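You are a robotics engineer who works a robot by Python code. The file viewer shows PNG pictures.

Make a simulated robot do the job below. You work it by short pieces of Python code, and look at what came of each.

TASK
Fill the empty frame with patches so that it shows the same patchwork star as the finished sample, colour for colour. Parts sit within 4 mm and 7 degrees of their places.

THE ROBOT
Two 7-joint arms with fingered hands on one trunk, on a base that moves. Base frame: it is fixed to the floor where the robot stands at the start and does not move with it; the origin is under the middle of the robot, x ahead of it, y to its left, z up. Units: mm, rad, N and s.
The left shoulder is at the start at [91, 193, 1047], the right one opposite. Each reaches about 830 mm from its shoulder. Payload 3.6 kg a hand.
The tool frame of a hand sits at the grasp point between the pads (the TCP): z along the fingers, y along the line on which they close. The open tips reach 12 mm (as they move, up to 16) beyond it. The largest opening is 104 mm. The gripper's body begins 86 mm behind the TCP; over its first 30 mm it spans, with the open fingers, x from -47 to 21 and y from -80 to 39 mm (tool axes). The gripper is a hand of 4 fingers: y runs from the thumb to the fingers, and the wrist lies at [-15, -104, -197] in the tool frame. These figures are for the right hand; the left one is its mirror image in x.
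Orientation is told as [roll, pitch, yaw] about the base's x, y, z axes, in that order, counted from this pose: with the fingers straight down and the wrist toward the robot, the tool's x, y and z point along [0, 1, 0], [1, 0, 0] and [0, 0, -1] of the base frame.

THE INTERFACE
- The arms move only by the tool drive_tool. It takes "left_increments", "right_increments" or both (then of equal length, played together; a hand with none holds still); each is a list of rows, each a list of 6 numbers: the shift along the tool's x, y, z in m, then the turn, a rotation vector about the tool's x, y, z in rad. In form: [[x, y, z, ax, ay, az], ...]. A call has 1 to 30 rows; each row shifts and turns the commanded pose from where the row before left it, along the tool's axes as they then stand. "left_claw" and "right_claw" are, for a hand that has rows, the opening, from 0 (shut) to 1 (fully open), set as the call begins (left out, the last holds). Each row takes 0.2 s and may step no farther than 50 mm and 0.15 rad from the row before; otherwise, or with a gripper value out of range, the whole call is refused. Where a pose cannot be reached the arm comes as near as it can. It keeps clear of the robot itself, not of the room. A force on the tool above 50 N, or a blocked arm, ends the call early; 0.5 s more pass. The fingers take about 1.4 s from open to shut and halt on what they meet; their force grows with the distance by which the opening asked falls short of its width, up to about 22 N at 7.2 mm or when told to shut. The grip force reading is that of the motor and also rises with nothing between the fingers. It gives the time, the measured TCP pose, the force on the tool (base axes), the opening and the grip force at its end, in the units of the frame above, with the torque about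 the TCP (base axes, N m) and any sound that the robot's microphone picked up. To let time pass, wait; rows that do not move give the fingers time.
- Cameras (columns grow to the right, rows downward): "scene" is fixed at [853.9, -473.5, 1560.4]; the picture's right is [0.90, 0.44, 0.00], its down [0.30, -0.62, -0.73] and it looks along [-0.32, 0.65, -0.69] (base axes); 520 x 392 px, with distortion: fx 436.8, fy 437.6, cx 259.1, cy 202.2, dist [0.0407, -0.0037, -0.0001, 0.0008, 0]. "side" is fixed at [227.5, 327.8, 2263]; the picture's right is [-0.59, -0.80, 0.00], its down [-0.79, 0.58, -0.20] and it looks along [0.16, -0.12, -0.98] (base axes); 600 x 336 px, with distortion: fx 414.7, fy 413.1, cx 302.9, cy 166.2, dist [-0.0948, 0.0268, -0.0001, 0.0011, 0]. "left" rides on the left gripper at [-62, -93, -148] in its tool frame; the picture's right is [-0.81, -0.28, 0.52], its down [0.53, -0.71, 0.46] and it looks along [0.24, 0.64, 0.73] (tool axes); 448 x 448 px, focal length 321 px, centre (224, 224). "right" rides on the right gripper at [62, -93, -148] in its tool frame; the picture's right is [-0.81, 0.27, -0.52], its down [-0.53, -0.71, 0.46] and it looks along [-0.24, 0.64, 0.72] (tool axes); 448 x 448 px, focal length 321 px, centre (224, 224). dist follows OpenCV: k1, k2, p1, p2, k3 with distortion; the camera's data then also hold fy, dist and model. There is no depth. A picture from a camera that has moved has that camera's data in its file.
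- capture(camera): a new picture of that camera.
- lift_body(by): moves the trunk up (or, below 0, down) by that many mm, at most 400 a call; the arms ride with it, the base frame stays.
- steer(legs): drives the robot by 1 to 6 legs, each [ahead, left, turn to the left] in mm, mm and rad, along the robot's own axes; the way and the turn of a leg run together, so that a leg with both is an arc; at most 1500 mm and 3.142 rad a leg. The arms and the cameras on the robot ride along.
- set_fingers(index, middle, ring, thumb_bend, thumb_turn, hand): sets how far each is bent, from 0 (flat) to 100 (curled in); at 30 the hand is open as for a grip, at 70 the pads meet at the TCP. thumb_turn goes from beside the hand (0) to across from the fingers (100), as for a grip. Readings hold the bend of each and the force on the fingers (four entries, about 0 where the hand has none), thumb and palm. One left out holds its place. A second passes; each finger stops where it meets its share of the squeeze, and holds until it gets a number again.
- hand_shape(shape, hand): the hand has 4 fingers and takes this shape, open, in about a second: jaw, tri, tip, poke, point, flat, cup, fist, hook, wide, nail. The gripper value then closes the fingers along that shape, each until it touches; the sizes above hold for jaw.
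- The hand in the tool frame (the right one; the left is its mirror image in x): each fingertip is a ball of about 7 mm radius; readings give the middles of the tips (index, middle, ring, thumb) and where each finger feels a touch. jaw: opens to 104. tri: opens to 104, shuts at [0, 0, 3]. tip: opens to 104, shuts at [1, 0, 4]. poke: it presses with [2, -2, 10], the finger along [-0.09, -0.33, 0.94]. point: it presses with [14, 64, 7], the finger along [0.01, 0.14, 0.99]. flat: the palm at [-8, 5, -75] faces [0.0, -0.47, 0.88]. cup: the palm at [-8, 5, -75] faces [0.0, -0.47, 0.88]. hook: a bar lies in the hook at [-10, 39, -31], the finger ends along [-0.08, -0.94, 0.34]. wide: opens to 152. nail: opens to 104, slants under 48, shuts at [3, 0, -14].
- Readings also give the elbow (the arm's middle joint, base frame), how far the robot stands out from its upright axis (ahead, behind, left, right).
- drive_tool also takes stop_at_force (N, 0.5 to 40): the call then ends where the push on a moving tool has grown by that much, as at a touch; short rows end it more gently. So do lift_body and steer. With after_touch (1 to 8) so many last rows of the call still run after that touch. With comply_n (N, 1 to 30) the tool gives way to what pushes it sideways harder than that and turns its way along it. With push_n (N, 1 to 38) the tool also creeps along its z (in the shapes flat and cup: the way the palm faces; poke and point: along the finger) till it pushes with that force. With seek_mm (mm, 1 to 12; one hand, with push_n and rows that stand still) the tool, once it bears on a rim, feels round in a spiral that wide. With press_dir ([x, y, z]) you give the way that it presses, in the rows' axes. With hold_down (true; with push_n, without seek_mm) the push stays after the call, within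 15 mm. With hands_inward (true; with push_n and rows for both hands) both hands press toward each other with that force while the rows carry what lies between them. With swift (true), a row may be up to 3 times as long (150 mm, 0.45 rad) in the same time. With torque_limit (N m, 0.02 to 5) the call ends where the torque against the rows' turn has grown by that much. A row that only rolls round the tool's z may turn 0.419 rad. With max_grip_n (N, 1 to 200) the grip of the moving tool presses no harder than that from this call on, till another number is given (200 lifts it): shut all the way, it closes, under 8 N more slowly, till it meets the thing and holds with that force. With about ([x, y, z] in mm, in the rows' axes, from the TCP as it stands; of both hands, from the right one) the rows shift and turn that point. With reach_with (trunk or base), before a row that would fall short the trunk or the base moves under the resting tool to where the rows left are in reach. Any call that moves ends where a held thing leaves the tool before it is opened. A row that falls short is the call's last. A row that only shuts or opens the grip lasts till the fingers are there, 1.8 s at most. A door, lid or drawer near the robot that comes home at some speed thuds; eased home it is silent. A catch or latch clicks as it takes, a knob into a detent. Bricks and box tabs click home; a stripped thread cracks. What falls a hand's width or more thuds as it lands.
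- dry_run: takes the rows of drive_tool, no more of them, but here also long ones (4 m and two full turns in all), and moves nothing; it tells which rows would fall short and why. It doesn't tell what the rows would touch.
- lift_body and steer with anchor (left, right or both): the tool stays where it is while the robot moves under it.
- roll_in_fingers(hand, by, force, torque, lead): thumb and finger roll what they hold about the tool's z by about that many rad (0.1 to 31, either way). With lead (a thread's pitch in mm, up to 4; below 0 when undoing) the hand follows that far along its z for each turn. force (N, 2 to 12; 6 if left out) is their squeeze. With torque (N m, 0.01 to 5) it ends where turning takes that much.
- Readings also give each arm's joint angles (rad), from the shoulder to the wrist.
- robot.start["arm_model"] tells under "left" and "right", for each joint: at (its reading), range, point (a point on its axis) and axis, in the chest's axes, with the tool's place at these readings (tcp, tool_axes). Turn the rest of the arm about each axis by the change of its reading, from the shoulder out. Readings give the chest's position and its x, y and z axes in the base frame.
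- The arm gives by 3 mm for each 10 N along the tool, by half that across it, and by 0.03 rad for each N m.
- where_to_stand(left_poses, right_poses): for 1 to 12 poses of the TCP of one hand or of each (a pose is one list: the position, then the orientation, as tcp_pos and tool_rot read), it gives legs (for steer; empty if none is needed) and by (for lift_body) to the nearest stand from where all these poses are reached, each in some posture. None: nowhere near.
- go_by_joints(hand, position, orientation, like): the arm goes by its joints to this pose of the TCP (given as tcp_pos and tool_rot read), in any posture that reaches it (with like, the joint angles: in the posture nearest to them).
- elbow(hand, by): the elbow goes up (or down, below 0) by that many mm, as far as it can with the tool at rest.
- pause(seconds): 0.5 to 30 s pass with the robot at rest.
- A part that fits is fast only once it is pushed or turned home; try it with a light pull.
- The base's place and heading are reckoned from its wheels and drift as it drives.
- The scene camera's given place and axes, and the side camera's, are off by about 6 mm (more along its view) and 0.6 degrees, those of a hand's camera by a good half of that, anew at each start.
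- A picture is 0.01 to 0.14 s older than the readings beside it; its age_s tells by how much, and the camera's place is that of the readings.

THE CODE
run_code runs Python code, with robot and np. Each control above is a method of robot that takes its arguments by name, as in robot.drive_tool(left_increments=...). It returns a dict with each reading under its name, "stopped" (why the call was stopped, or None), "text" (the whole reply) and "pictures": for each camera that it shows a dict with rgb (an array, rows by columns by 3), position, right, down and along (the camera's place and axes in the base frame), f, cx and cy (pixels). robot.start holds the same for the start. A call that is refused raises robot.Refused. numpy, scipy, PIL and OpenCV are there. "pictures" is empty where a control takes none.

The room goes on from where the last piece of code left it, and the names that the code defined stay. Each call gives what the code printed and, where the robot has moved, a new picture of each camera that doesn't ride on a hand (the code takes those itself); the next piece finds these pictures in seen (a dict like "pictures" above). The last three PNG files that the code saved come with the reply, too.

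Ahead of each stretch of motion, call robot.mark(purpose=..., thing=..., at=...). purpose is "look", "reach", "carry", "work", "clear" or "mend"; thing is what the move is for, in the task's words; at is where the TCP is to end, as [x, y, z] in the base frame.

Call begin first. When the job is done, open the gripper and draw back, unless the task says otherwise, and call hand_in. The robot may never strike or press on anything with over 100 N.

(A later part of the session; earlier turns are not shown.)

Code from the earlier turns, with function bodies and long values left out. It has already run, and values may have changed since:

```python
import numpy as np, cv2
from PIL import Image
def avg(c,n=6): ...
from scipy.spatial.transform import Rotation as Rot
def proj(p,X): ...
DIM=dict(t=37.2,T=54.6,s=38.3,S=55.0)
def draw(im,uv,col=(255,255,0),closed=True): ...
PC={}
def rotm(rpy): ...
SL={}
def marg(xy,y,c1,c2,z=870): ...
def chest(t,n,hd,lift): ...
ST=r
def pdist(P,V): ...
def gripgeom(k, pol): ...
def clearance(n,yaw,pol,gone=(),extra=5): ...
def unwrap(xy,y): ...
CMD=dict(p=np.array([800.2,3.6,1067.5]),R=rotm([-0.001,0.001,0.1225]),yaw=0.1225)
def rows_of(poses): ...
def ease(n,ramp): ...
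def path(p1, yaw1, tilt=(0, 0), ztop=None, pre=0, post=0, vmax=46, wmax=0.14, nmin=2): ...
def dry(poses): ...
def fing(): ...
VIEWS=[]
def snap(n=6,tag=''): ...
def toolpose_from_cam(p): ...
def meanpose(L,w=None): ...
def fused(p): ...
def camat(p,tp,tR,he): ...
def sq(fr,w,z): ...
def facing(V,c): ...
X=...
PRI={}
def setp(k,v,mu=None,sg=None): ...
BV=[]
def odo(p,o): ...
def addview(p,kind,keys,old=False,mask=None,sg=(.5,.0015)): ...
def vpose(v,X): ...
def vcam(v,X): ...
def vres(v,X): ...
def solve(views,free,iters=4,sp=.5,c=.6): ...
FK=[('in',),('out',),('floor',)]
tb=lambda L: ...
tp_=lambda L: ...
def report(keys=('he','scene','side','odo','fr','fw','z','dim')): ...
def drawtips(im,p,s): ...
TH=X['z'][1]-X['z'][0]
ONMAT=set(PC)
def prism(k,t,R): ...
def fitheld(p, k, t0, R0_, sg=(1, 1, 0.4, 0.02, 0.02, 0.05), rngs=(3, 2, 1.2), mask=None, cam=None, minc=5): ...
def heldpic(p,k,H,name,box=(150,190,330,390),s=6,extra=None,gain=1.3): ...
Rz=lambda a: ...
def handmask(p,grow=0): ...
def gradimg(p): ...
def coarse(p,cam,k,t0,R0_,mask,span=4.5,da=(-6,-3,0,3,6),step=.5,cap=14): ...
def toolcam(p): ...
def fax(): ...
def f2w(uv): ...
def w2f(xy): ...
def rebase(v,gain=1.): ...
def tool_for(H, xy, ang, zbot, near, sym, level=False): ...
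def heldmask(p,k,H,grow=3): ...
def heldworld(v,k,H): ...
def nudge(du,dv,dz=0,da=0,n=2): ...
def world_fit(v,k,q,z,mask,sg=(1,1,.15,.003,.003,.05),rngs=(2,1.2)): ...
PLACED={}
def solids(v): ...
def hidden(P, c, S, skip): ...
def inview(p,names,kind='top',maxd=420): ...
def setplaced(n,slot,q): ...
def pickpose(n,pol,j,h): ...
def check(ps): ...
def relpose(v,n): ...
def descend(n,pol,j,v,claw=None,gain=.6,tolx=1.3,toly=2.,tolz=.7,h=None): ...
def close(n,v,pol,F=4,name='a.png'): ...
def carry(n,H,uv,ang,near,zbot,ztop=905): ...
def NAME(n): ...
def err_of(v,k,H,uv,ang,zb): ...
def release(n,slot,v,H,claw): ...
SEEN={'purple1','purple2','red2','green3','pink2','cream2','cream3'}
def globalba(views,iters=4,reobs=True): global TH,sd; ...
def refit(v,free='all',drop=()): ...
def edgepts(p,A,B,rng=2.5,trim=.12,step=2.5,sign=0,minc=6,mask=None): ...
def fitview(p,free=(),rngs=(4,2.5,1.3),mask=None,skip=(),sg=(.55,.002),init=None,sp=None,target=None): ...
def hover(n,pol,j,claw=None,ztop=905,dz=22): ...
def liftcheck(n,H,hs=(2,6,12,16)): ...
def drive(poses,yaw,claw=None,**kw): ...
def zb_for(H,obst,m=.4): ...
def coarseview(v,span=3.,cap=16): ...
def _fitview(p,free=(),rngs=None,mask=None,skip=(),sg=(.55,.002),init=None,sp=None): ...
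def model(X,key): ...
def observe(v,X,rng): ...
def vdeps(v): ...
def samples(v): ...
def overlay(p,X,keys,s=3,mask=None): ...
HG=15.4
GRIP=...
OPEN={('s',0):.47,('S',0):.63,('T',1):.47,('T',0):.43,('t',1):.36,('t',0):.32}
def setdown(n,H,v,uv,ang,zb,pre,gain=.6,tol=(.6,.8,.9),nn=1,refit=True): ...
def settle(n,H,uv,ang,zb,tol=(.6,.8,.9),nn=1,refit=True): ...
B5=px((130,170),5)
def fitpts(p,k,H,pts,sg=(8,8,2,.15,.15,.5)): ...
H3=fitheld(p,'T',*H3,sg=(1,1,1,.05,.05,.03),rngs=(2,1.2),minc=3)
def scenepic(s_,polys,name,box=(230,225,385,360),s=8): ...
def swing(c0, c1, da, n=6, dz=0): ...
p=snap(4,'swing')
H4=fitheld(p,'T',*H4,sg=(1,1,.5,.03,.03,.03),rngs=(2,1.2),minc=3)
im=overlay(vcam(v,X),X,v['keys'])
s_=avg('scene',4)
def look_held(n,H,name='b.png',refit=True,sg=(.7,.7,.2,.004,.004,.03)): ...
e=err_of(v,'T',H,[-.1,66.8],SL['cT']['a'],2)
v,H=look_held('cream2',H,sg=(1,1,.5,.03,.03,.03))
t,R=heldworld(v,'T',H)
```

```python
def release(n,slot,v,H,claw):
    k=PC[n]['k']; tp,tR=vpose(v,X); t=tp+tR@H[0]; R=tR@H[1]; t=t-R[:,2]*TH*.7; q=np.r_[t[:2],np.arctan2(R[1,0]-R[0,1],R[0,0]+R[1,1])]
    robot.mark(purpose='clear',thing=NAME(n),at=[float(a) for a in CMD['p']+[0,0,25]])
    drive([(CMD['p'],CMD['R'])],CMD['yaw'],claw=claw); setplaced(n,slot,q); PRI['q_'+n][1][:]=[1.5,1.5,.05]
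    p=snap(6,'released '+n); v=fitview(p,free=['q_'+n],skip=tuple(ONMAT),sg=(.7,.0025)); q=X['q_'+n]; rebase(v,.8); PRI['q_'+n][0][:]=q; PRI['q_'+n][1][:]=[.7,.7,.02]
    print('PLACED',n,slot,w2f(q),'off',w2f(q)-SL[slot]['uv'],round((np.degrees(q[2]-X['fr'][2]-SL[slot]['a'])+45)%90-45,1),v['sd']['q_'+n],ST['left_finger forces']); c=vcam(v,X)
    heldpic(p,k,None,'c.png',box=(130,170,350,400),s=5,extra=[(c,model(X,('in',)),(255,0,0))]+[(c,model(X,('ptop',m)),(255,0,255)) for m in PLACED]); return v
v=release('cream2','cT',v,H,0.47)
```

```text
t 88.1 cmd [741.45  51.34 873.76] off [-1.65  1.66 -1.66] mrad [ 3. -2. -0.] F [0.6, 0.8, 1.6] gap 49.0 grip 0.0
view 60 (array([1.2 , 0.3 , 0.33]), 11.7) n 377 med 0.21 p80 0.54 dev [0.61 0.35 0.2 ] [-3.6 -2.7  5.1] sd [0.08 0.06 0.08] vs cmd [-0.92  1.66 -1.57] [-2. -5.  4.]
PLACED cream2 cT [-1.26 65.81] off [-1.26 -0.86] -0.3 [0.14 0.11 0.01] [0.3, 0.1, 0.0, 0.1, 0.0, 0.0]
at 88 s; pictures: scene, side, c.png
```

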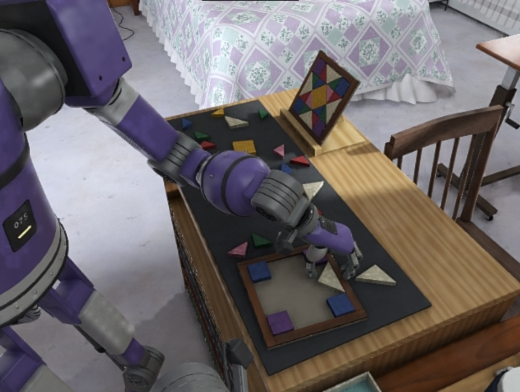

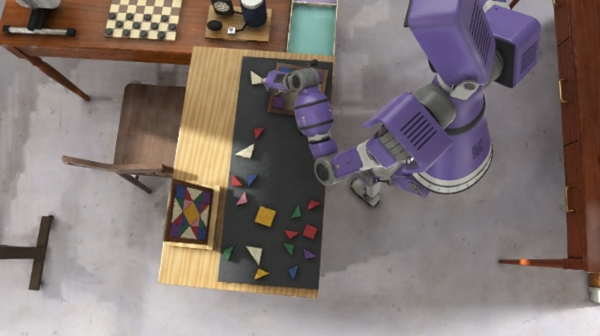

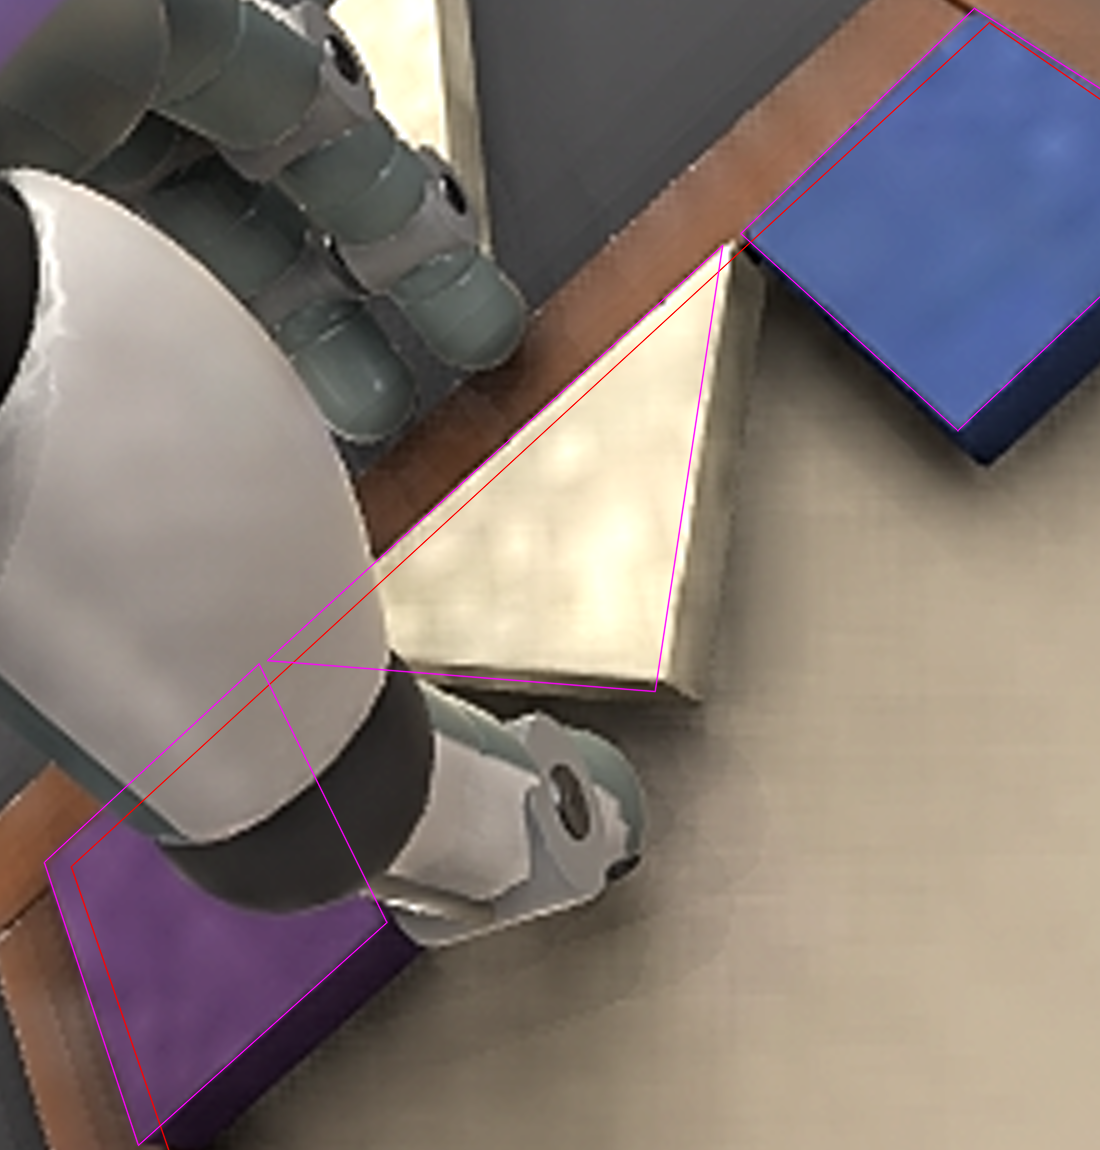

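```python
def _fitview(p,free=(),rngs=None,mask=None,skip=(),sg=(.55,.002),init=None,sp=None):
    on=inview(p,[n for n in ONMAT if n not in skip and n in SEEN]); pl=[n for n in PLACED if n not in skip]
    v=addview(p,'left',FK+tb(on)+[(a,n) for n in pl for a in('ptop','pbot')],mask=handmask(p,2) if mask is None else mask,sg=sg); v['onmat']=on; v['placed']=pl
    keys=v['keys']; v['keys']=[k for k in keys if len(k)==1 or('q_'+k[1] not in free)]
    cs=coarseview(v); v['keys']=keys; fr=[v['dk']]+list(free)
    for k_ in free:
        if k_[2:] in on+pl:
            q=X[k_]; z=X['z'][1] if k_[0]=='p' else X['z'][2]+TH
            t,R=coarse(p,vcam(v,X),PC[k_[2:]]['k'],np.r_[q[:2],z],Rz(q[2]),handmask(p,1),span=3,da=(-3,-1.5,0,1.5,3),cap=25); X[k_][:]=[t[0],t[1],np.arctan2(R[1,0],R[0,0])]
    for rng in (2,1.5,1.2):
        observe(v,X,rng); s=solve([v],fr,3,c=.6,sp=.7)
    r=vres(v,X); v['sd']=s
    print('view',len(BV)-1,'n',len(r),'med',round(float(np.median(np.abs(r))),2),'p80',round(float(np.percentile(np.abs(r),80)),2),'dev',X[v['dk']][:3],np.round(X[v['dk']][3:]*1000,1),'sd',s[v['dk']][:3],'vs cmd',vpose(v,X)[0]-p['cmd'][0],np.round(Rot.from_matrix(vpose(v,X)[1]@p['cmd'][1].T).as_rotvec()*1000))
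    return v
X['q_cream2'][:2]=f2w([.3,66.6]); PRI['q_cream2'][0][:]=X['q_cream2']; PRI['q_cream2'][1][:]=[1.5,1.5,.05]
p=VIEWS[-1]; v=fitview(p,free=['q_cream2'],skip=tuple(ONMAT),sg=(.7,.0025)); q=X['q_cream2']; print(w2f(q),np.degrees(q[2]-X['fr'][2])); PRI['q_cream2'][0][:]=q; PRI['q_cream2'][1][:]=[.7,.7,.02]
c=vcam(v,X); heldpic(p,'T',None,'c.png',box=(130,170,350,400),s=5,extra=[(c,model(X,('in',)),(255,0,0))]+[(c,model(X,('ptop',m)),(255,0,255)) for m in PLACED])
GRIP[('T',1)][0]=.2; GRIP[('t',1)][0]=.2; GRIP[('T',0)][0]=-.3; GRIP[('t',0)][0]=-.3
def descend(n,pol,j,v,claw=None,gain=.6,tolx=1.5,toly=2.2,h=None,nn=2):
    h=HG if h is None else h; k=PC[n]['k']
    rebase(v,gain); pos,y=pickpose(n,pol,j,h+.3); y=CMD['yaw']+(y-CMD['yaw']+np.pi)%(2*np.pi)-np.pi; p0=CMD['p'].copy(); R_=rotm([0,0,y])
    S=Rot.from_matrix(R_@CMD['R'].T).as_rotvec(); R0_=CMD['R'].copy()
    ps=[(np.r_[p0[:2]+(pos-p0)[:2]*a,p0[2]+(pos-p0)[2]*b],Rot.from_rotvec(S*a).as_matrix()@R0_) for a,b in[(.7,.15),(1,.45),(1,.75),(1,.92),(1,.98),(1,1)]]
    drive(ps,y,claw=claw)
    for it in range(nn+1):
        p=snap(4,'down '+n); v=fitview(p,free=['p_'+n],rngs=(3,2,1.3)); t,R=relpose(v,n)
        e=t-np.r_[GRIP[(k,pol)],h-TH]
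        if k in 'tT': e[0]=prism(k,t,R)[0][0,0]-GRIP[(k,pol)][0]
        print('  patch in tool',t,'err',e,ST['left_finger forces'])
        if (abs(e[0])<tolx and abs(e[1])<toly and -.9<e[2]<.65) or it==nn: break
        d=vpose(v,X)[1]@(e*[.75,.75,.6]); p0=CMD['p'].copy(); drive([(p0+d*.5,CMD['R']),(p0+d,CMD['R'])],CMD['yaw'])
    rebase(v,.7); return v
def pickpose(n,pol,j,h):
    q=X['p_'+n]; k=PC[n]['k']; y=unwrap(q,q[2]+(pol*np.pi if k in 'tT' else j*np.pi/2))-(np.radians(1.3) if pol==1 else 0); R=rotm([0,0,y]); g=GRIP[(k,pol)].copy()
    if pol==1: g[0]-=np.radians(1.3)*DIM[k]*2**.5/3
    return np.r_[q[:2],X['z'][0]+h]-R@np.r_[g,0],y
v=hover('cream3',0,0,ztop=900)
v=descend('cream3',0,0,v,claw=OPEN[('T',0)])
heldpic(v['p'],'T',relpose(v,'cream3'),'b.png',box=(130,170,350,400),s=5)
```

```text
coarse 17.5 [ 0.  -0.5] -1.5
view 61 n 387 med 0.18 p80 0.4 dev [0.6  0.36 0.21] [-3.8 -2.8  5. ] sd [0.08 0.06 0.08] vs cmd [-0.93  1.67 -1.57] [-3. -5.  4.]
[ 0.39 65.84] -180.73057170738463
t 91.4 cmd [820.69 101.15 885.62] off [-1.79 -2.05  0.58] mrad [ 3.  5. -3.] F [0.8, 0.1, -1.0] gap 49.0 grip 0.0
coarse 20.1 [0. 0.] 0.0
view 62 n 290 med 0.12 p80 0.24 dev [-0.13  0.59  0.32] [-0.5 -0.6  3.8] sd [0.24 0.12 0.3 ] vs cmd [-1.31 -1.07  1.65] [ 3.  3. -0.]
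cream3 [821.94  96.62   1.87] in tool [-1.49 -4.17 28.04] [1.094, 0.031, -0.197, 0.901, -0.48, -1.857, 1.74] [545.7, -4.6, 1074.5]
t 92.7 cmd [820.13 101.5  863.92] off [ 0.17 -0.2  -1.02] mrad [ 3.  5. -5.] F [0.6, -0.3, 0.3] gap 44.4 grip 0.0
coarse 18.6 [0.5 0.5] -1.5
view 63 n 233 med 0.12 p80 0.24 dev [-0.36 -0.11  0.74] [-0.3 -0.2  3. ] sd [0.25 0.1  0.28] vs cmd [ 0.2   0.12 -0.21] [ 3.  3. -3.]
  patch in tool [-0.1  -5.19  4.48] err [0.27 0.01 0.07] [0.0, 0.0, 0.1, 0.0, 0.0, 0.1]
at 93 s; pictures: scene, side, c.png, a.png, b.png
```

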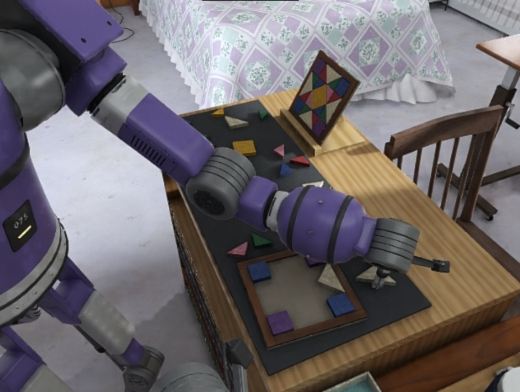

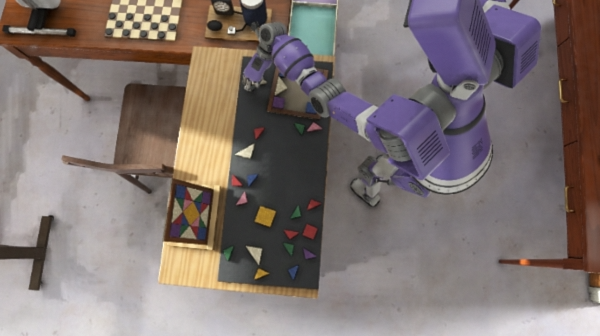

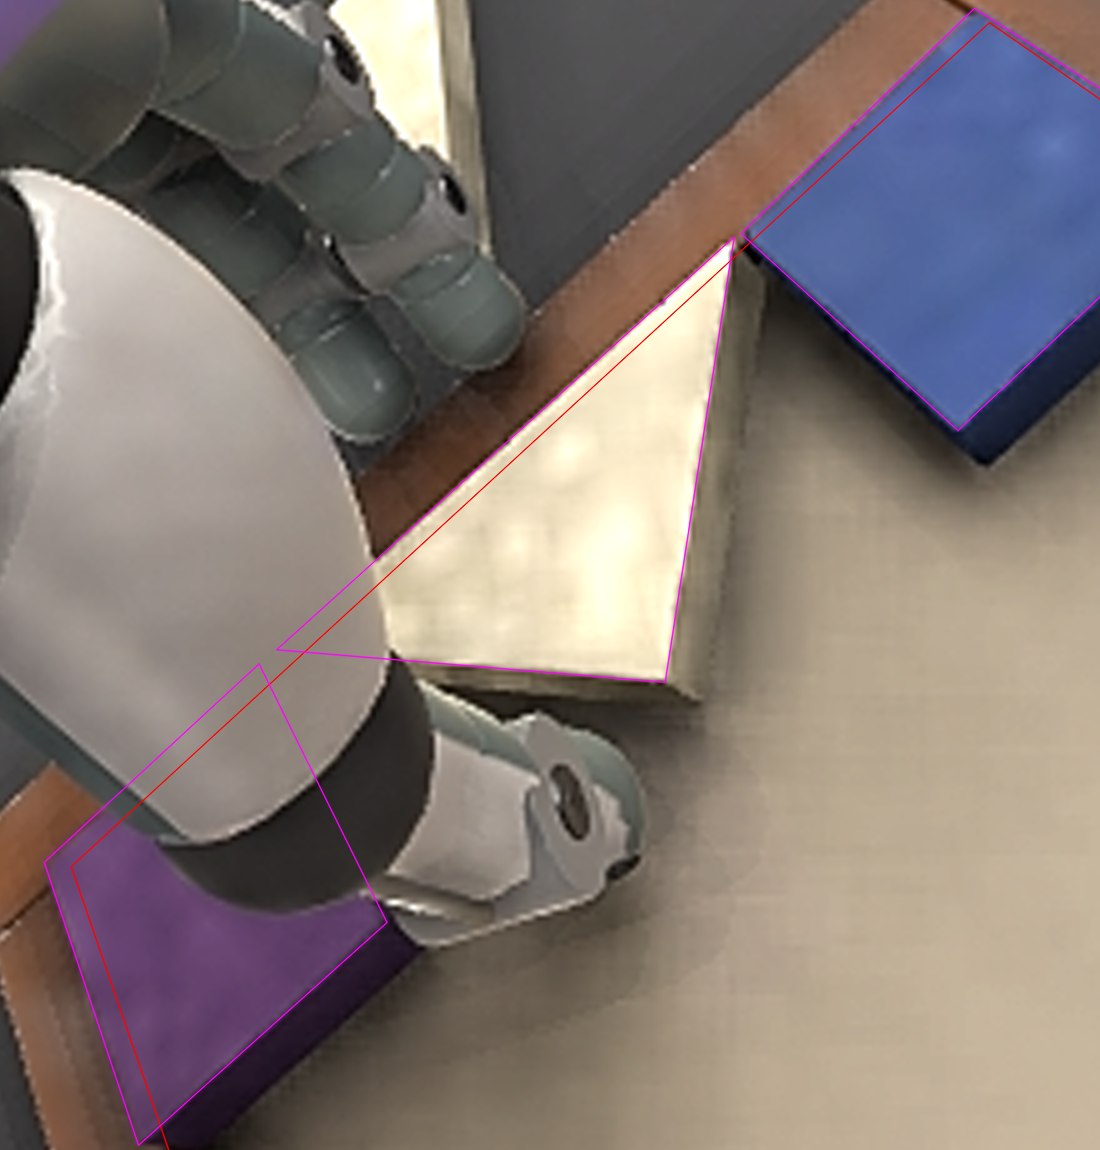

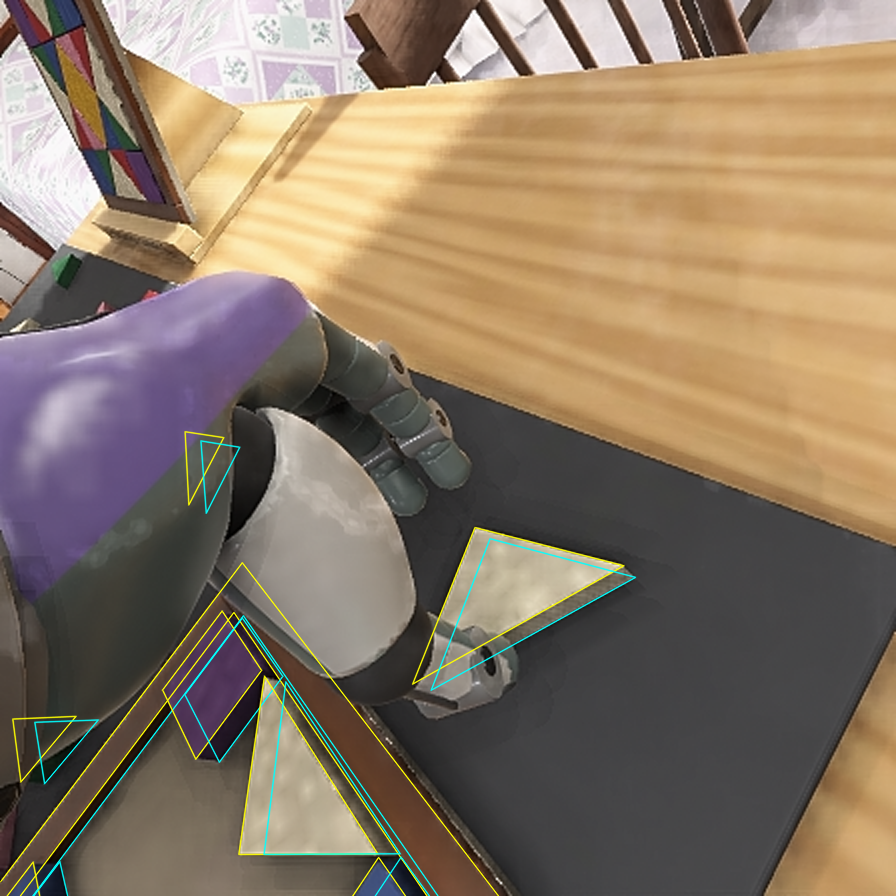

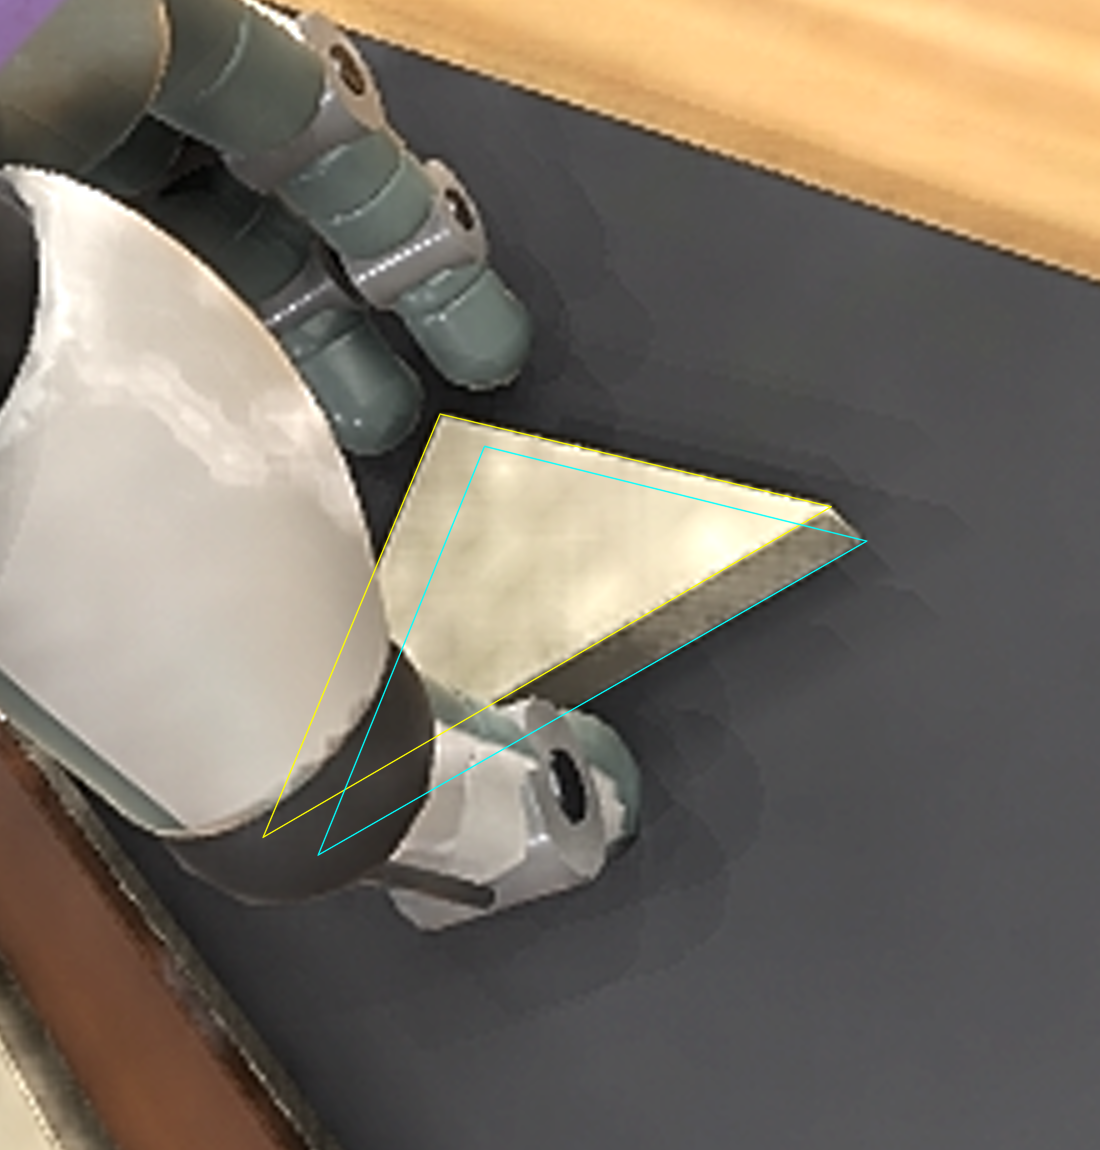

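```python
H=close('cream3',v,0)
```

```text
t 94.2 cmd [820.27 101.58 863.77] off [-0.27 -0.18 -0.97] mrad [ 1.  3. -3.] F [-0.3, 0.9, -0.4] gap 30.3 grip 2.9
[[-8.3, 20.3, 3.9], [8.6, 21.8, 2.6], [24.9, -6.1, -60.6], [0.3, -22.8, 2.9]] [1.8, 0.9, 0.1, 0.1, 3.0, 0.0] [1.098, 0.024, -0.192, 0.81, -0.478, -1.78, 1.778] [('left_touch', [[-5.2, 17.6, 4.6], [5.4, 17.8, 3.4], None, [-0.2, -17.6, 3.2]])]
view 64 n 137 med 0.14 p80 0.24 dev [-0.5  -0.13  0.5 ] [-0.3  0.7  2.6] sd [0.28 0.11 0.31] vs cmd [-0.38  0.05 -0.42] [ 1.  2. -1.]
coarse 9.7 [-1.  1.] 0.0
held n [(0, 0, 4), (0, 1, 22), (1, 1, 23), (0, 2, 24)] med 0.09 shift [1.49 0.14 0.03] deg [ 0.   -0.01 -0.44] sd [0.1  0.12 0.15] [0.16 0.17 0.25]
in hand [ 0.39 -4.05  4.15]
at 94 s; pictures: scene, side, a.png
```

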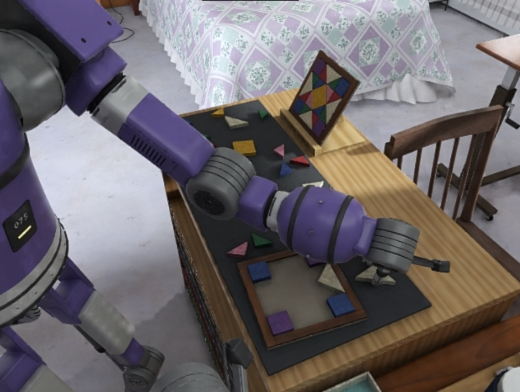

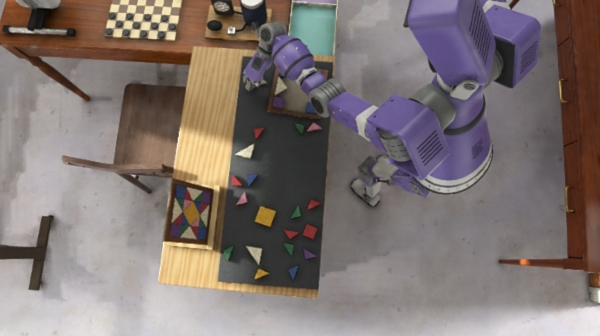

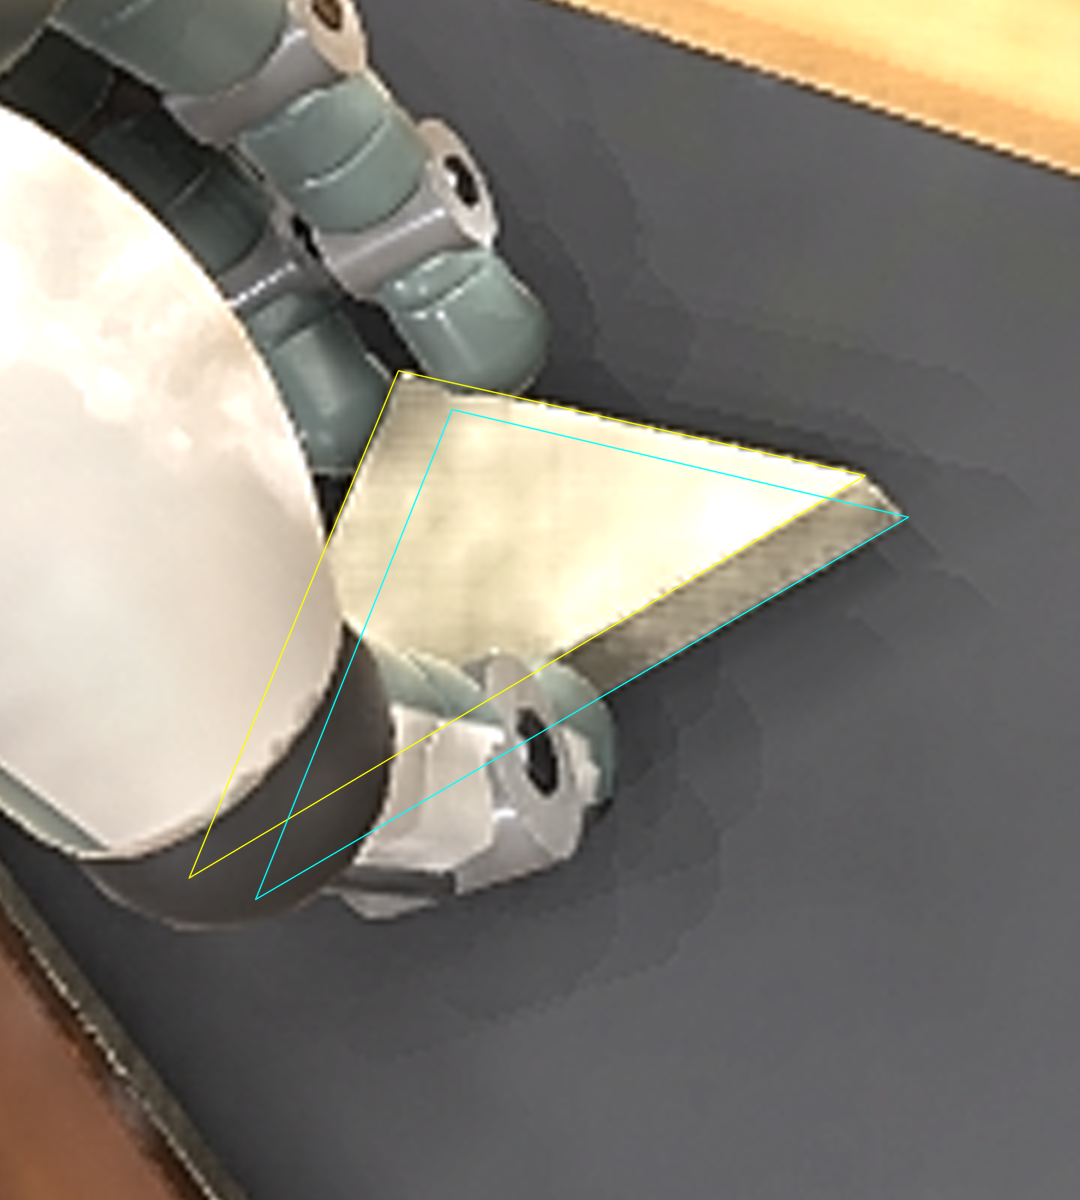

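```python
GRIP[('T',0)]=np.array([.2,-4.2]); GRIP[('t',0)]=np.array([.2,-2.3])
carry('cream3',H,[-64.5,-.2],SL['cL']['a'],-46,X['z'][2]+15,ztop=900)
v,H=look_held('cream3',H)
```

```text
t 99.7 cmd [655.05  43.47 884.44] off [ 2.45 -0.67 -1.64] mrad [ 1. -1.  1.] F [0.3, 0.1, -0.5] gap 29.3 grip 3.9
[[-8.3, 20.3, 3.9], [7.7, 21.6, 4.8], [25.2, -6.5, -61.9], [0.3, -22.8, 2.9]] [2.8, 2.4, 0.0, 0.1, 3.7, 0.0] [0.38, 0.96, -0.342, 1.944, 1.227, -1.026, -0.513] [('left_touch', [[-5.4, 16.9, 3.9], [3.5, 18.0, 3.4], None, [-0.4, -17.1, 2.8]])]
view 65 n 312 med 0.17 p80 0.4 dev [ 0.18  0.24 -0.02] [ 1.3 -3.1  2.2] sd [0.07 0.08 0.13] vs cmd [ 2.3  -0.91 -0.79] [ 2. -4.  3.]
held n [(0, 0, 5), (0, 1, 19), (1, 1, 24), (0, 2, 24)] med 0.17 shift [-0.42 -0.37  0.15] deg [-0.12 -0.03 -0.91] sd [0.11 0.14 0.19] [0.21 0.22 0.27]
held: uv [-62.58   0.42] ang -88.89 underside over floor [14.05 14.05 14.07] tcp over floor 29.35
at 100 s; pictures: scene, side, b.png
```

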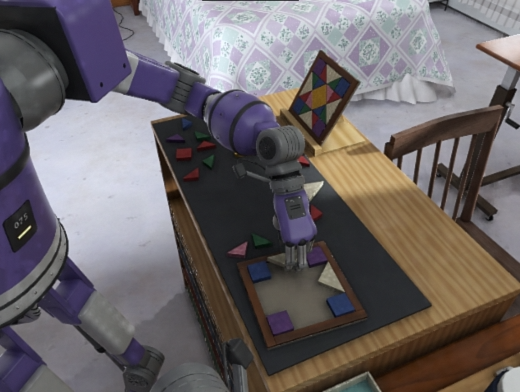

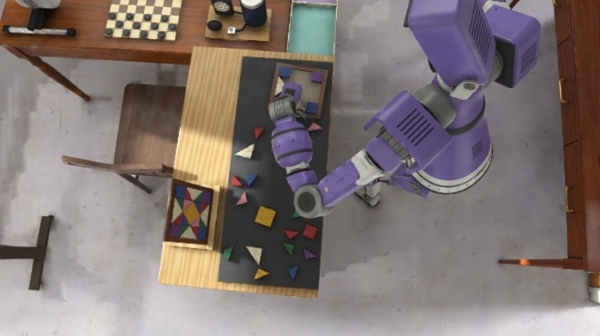

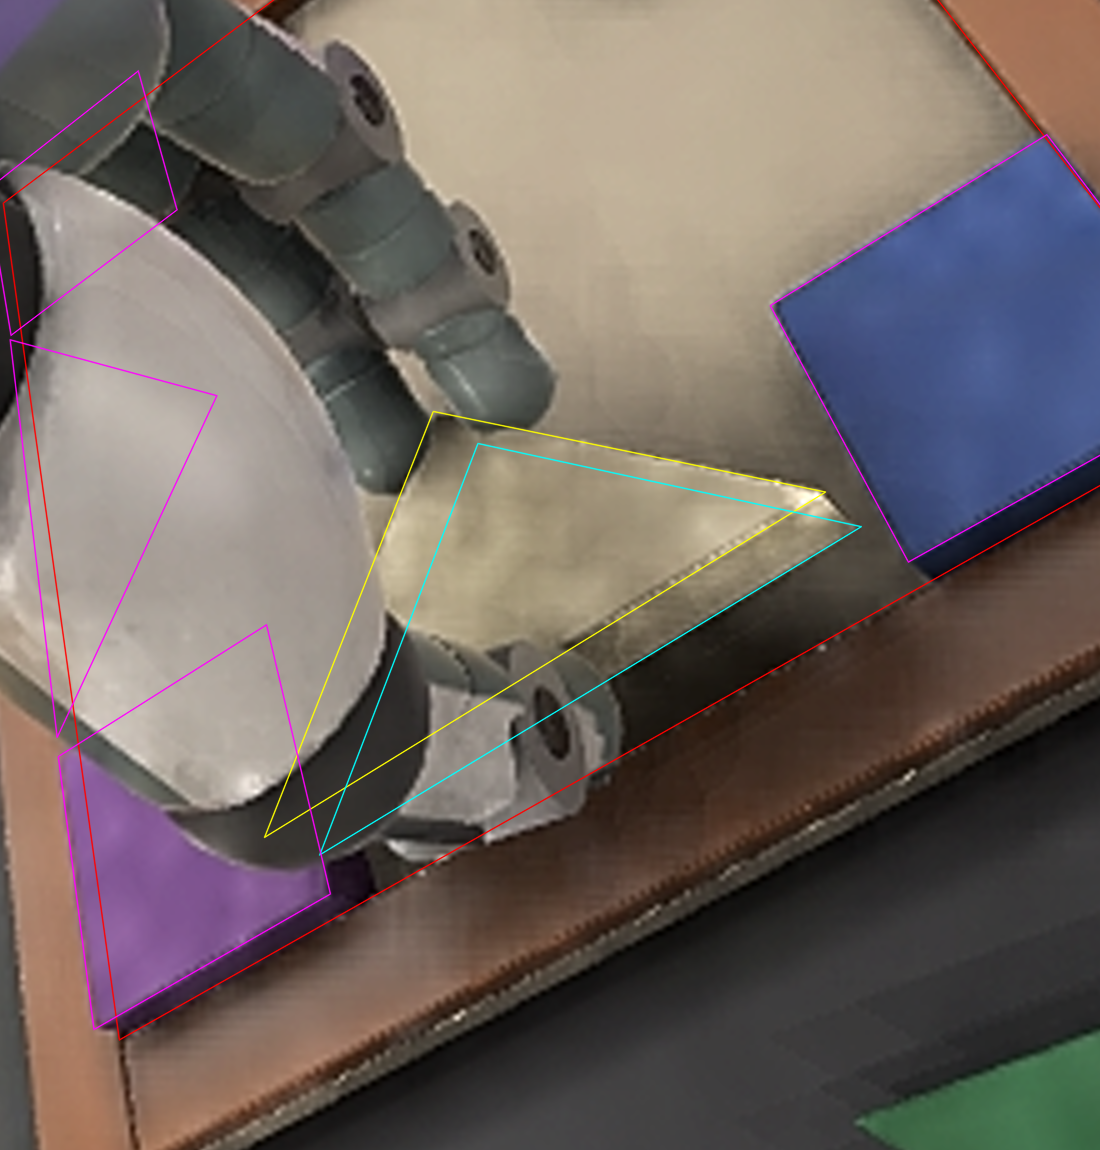

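```python
pa=[p for p in VIEWS if p['tag']=='held cream3'][-1]; pb=VIEWS[-1]
def cmp2(pa,pb,name,box=(195,235,315,325),s=9):
    ims=[cv2.resize(np.ascontiguousarray(np.clip(p['rgb'][box[1]:box[3],box[0]:box[2]]*1.15,0,255).astype(np.uint8)),None,fx=s,fy=s,interpolation=cv2.INTER_CUBIC) for p in(pa,pb)]
    Image.fromarray(np.vstack(ims)).save(name)
cmp2(pa,pb,'a.png')
s_=avg('scene',4); t,R=heldworld(v,'T',H)
scenepic(s_,[(prism('T',t,R)[0],(255,255,0))],'b.png')
```

```text
held: uv [-62.58   0.42] ang -88.89 underside over floor [14.05 14.05 14.07] tcp over floor 29.35
at 100 s; pictures: a.png, b.png
```

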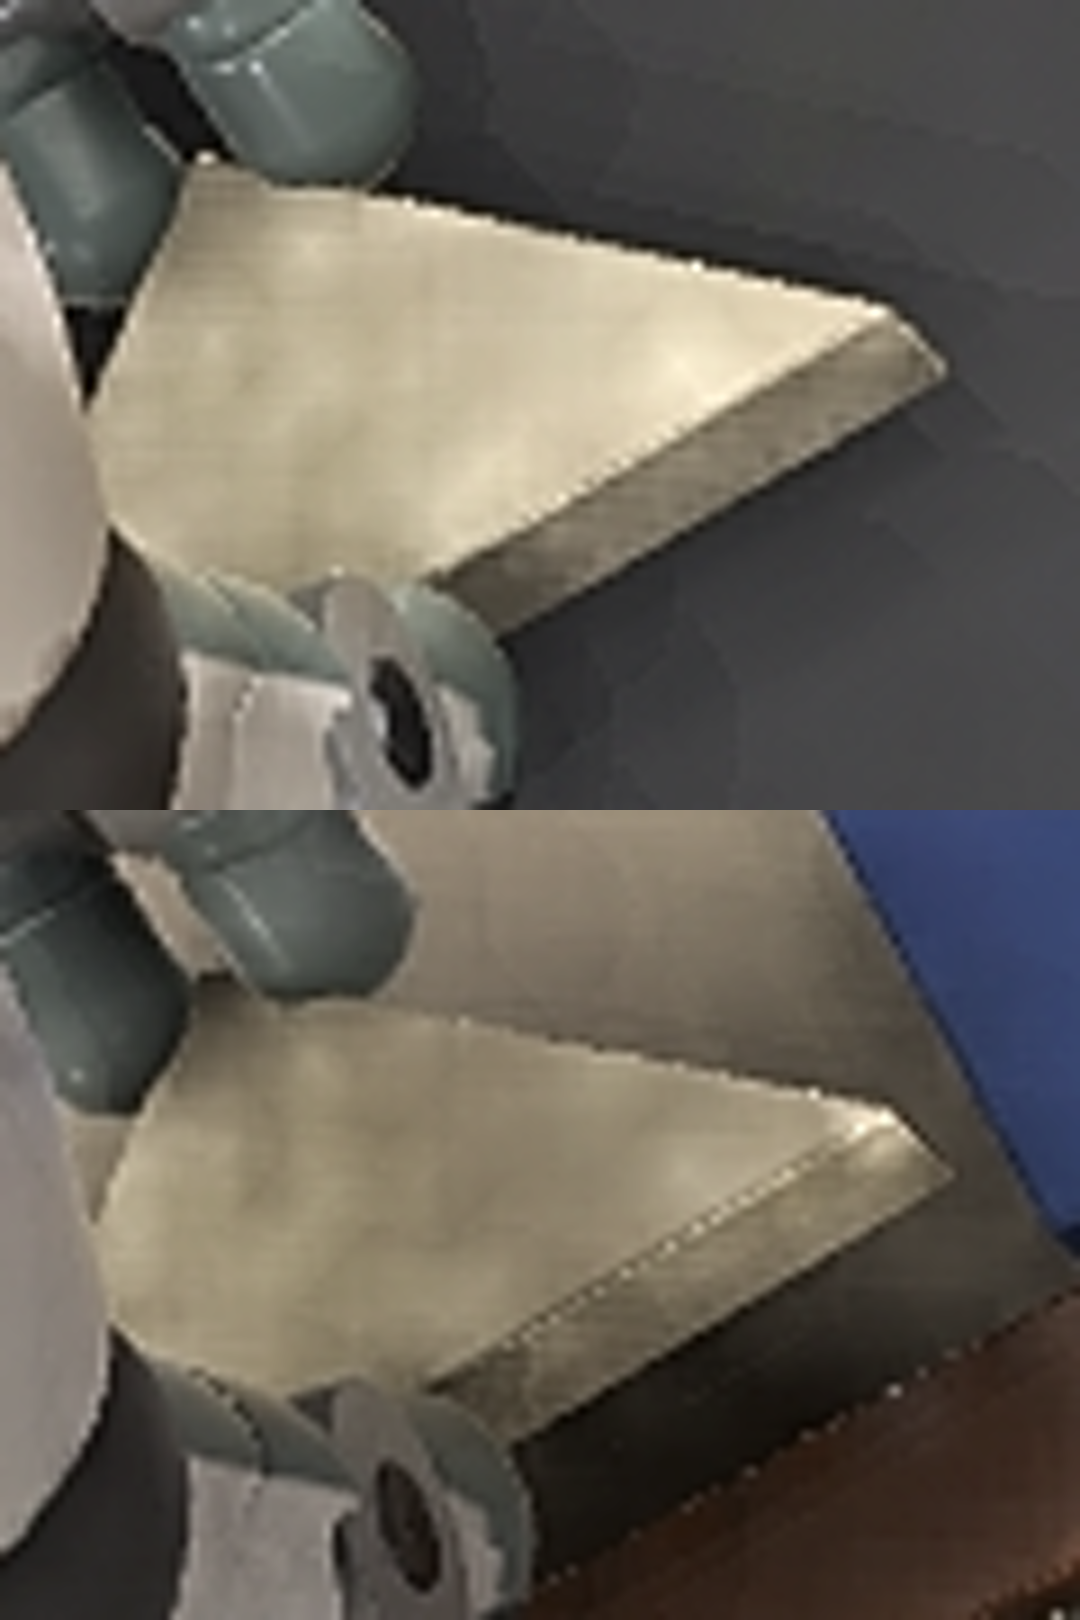

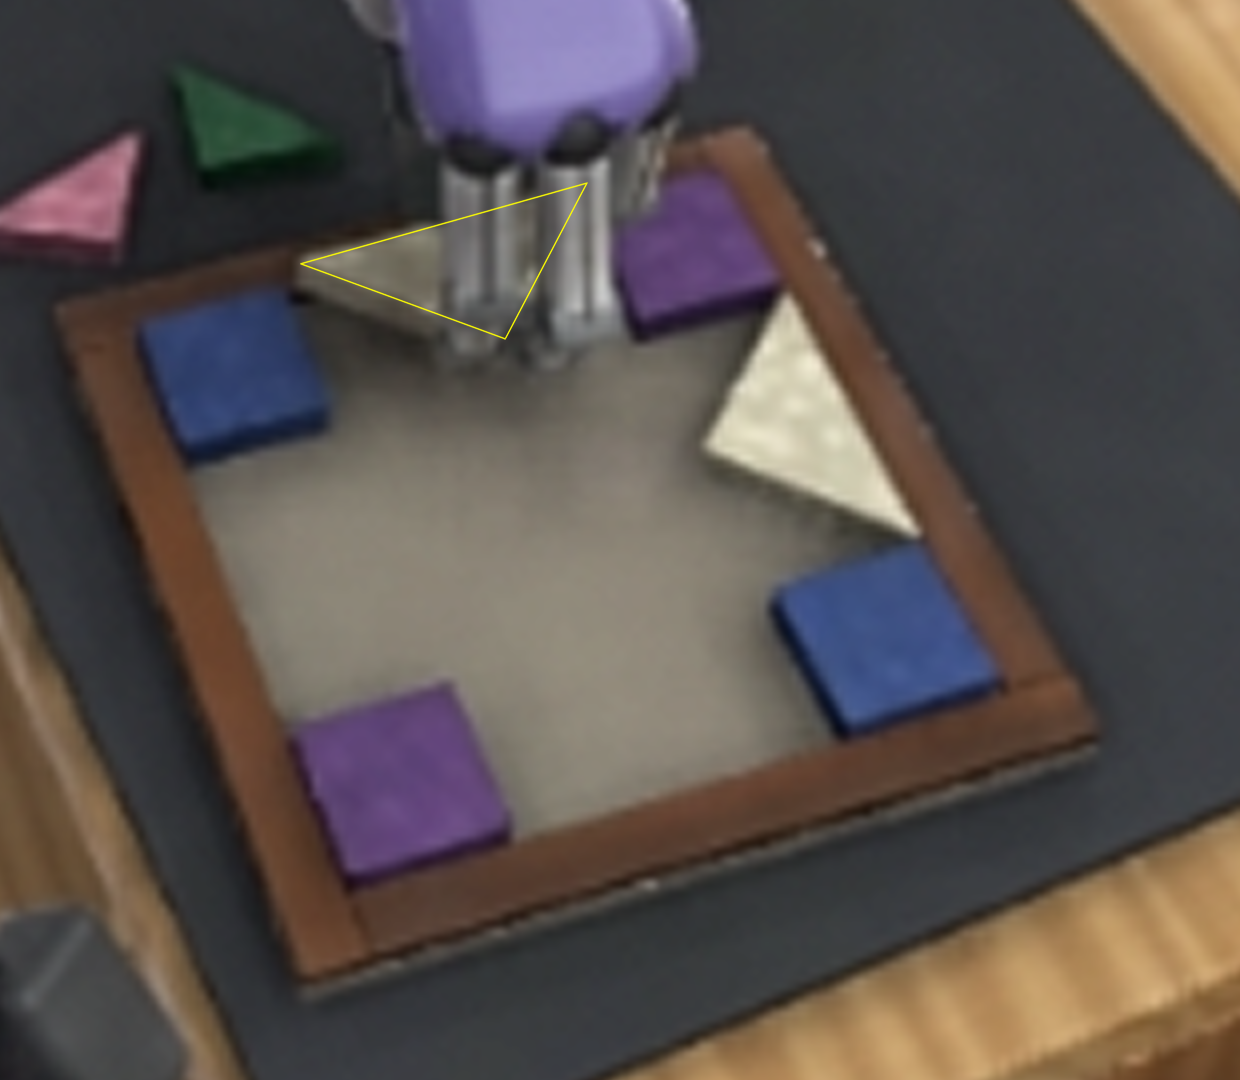

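```python
def lower(n,H,v,uv,ang,zb,gain=.6):
    k=PC[n]['k']; rebase(v,gain); sym=4 if k in 'sS' else 1
    pos,y,tl=tool_for(H,f2w(uv),X['fr'][2]+ang,X['z'][2]+zb,CMD['yaw'],sym); p0=CMD['p'].copy(); R_=rotm([0,0,y]); dz=p0[2]-pos[2]
    drive([(np.r_[pos[:2],pos[2]+dz*b],R_) for b in(.85,.55,.25,.07,0)],y)
    v,H=look_held(n,H,refit=False); print('  err',err_of(v,k,H,uv,ang,zb),ST['left_finger forces'],ST.get('left_touch')); return v
def slide(n,H,v,uv,ang,zb,g=.85):
    k=PC[n]['k']; e=err_of(v,k,H,uv,ang,zb); nudge(*(e*[g,g,.65,.85]),n=3 if np.linalg.norm(e[:2])>1.5 else 2)
    v,H=look_held(n,H,refit=False); e=err_of(v,k,H,uv,ang,zb); print('  err',e,ST['left_finger forces'],ST.get('left_touch')); return v,e
zb=zb_for(H,5.2,.5); a=SL['cL']['a']
v=lower('cream3',H,v,[-64.3,-.2],a,zb+.3)
v,e=slide('cream3',H,v,[-66.9,-.2],a,zb)
```

```text
t 100.8 cmd [655.69  43.32 873.  ] off [ 0.01  1.08 -1.3 ] mrad [ 1. -1. -2.] F [0.9, -0.4, -0.4] gap 29.3 grip 3.9
view 66 n 317 med 0.15 p80 0.43 dev [ 0.11 -0.33  0.59] [ 1.5 -1.8  3.5] sd [0.07 0.07 0.12] vs cmd [ 0.57 -0.25 -0.65] [ 2. -3.  2.]
held: uv [-63.71   0.07] ang -89.88 underside over floor [2.73 2.75 2.78] tcp over floor 18.05
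  err [-0.59 -0.27  0.66 -0.12] [2.7, 2.5, 0.1, 0.0, 3.9, 0.1] [[-5.0, 17.6, 3.2], [3.8, 18.0, 4.6], None, [0.1, -17.1, 3.3]]
t 101.5 cmd [653.63  45.11 873.23] off [-0.83  0.79  1.17] mrad [ 1. -2. -6.] F [-0.1, 0.8, 0.9] gap 29.3 grip 3.5
view 67 n 311 med 0.17 p80 0.47 dev [ 1.59 -0.12 -0.57] [ 1.1 -2.5  2.5] sd [0.07 0.08 0.12] vs cmd [ 1.93 -0.5   0.35] [ 2. -4. -5.]
held: uv [-65.28   0.69] ang -90.38 underside over floor [3.99 3.99 3.98] tcp over floor 19.28
  err [-1.62 -0.89 -0.87  0.38] [2.9, 2.6, 0.1, 0.0, 3.8, 0.0] [[-4.6, 17.2, 4.2], [3.4, 17.5, 3.7], None, [-0.1, -17.2, 2.6]]
at 102 s; pictures: scene, side, b.png
```

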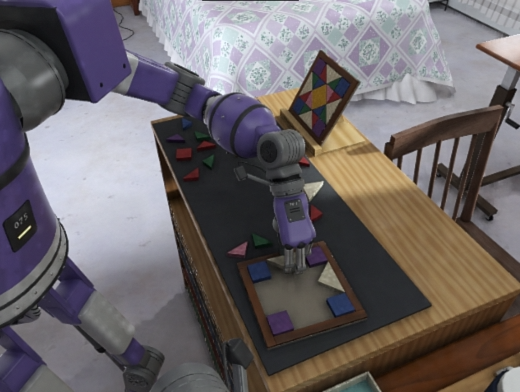

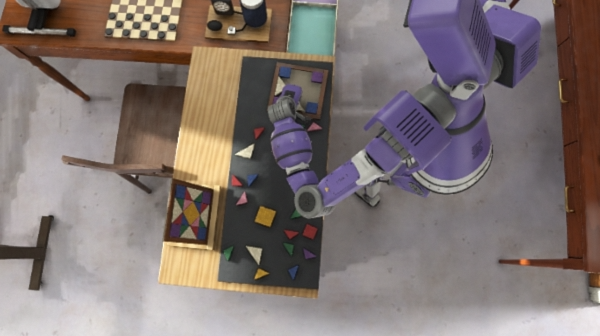

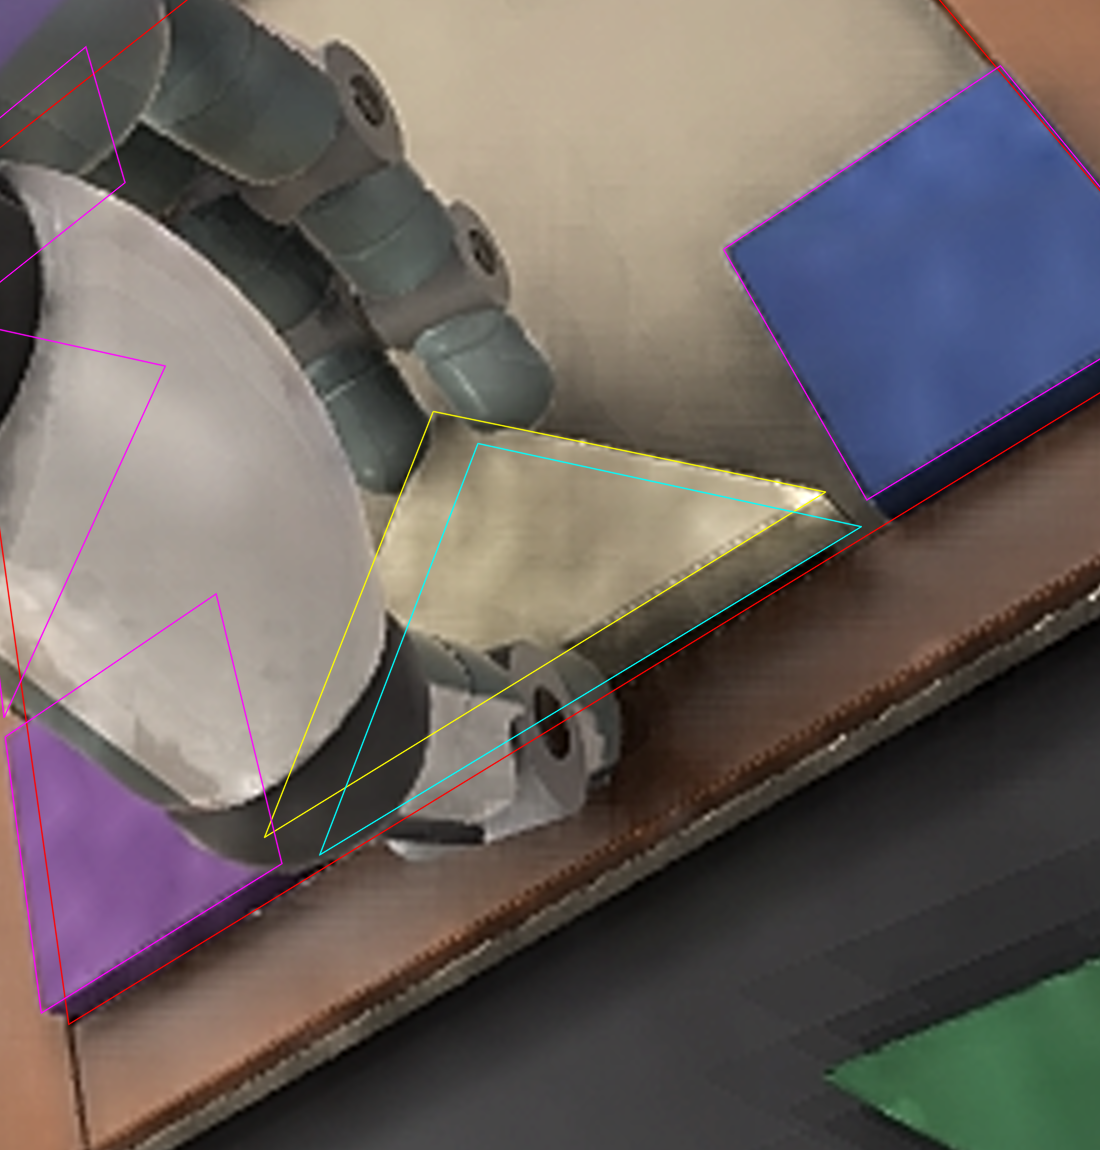

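```python
H=(H[0]+[0,.4,0],H[1])
v,e=slide('cream3',H,v,[-66.9,-.2],a,zb,g=.9)
```

```text
t 102.2 cmd [651.8   45.86 872.66] off [ 0.6   0.14 -0.96] mrad [ 2. -1. -3.] F [0.2, 0.0, 0.7] gap 29.3 grip 4.0
view 68 n 311 med 0.16 p80 0.43 dev [ 0.44 -0.51  0.62] [ 0.9 -2.8  2.2] sd [0.07 0.08 0.12] vs cmd [ 1.37 -1.08 -0.01] [ 1. -3. -1.]
held: uv [-66.7   -0.97] ang -89.85 underside over floor [3.04 3.03 3.12] tcp over floor 18.36
  err [-0.21  0.77  0.05 -0.15] [2.9, 2.6, 0.1, 0.0, 3.7, 0.0] [[-5.4, 17.2, 3.8], [3.6, 17.7, 3.9], None, [0.6, -17.0, 2.6]]
at 102 s; pictures: scene, side, b.png
```

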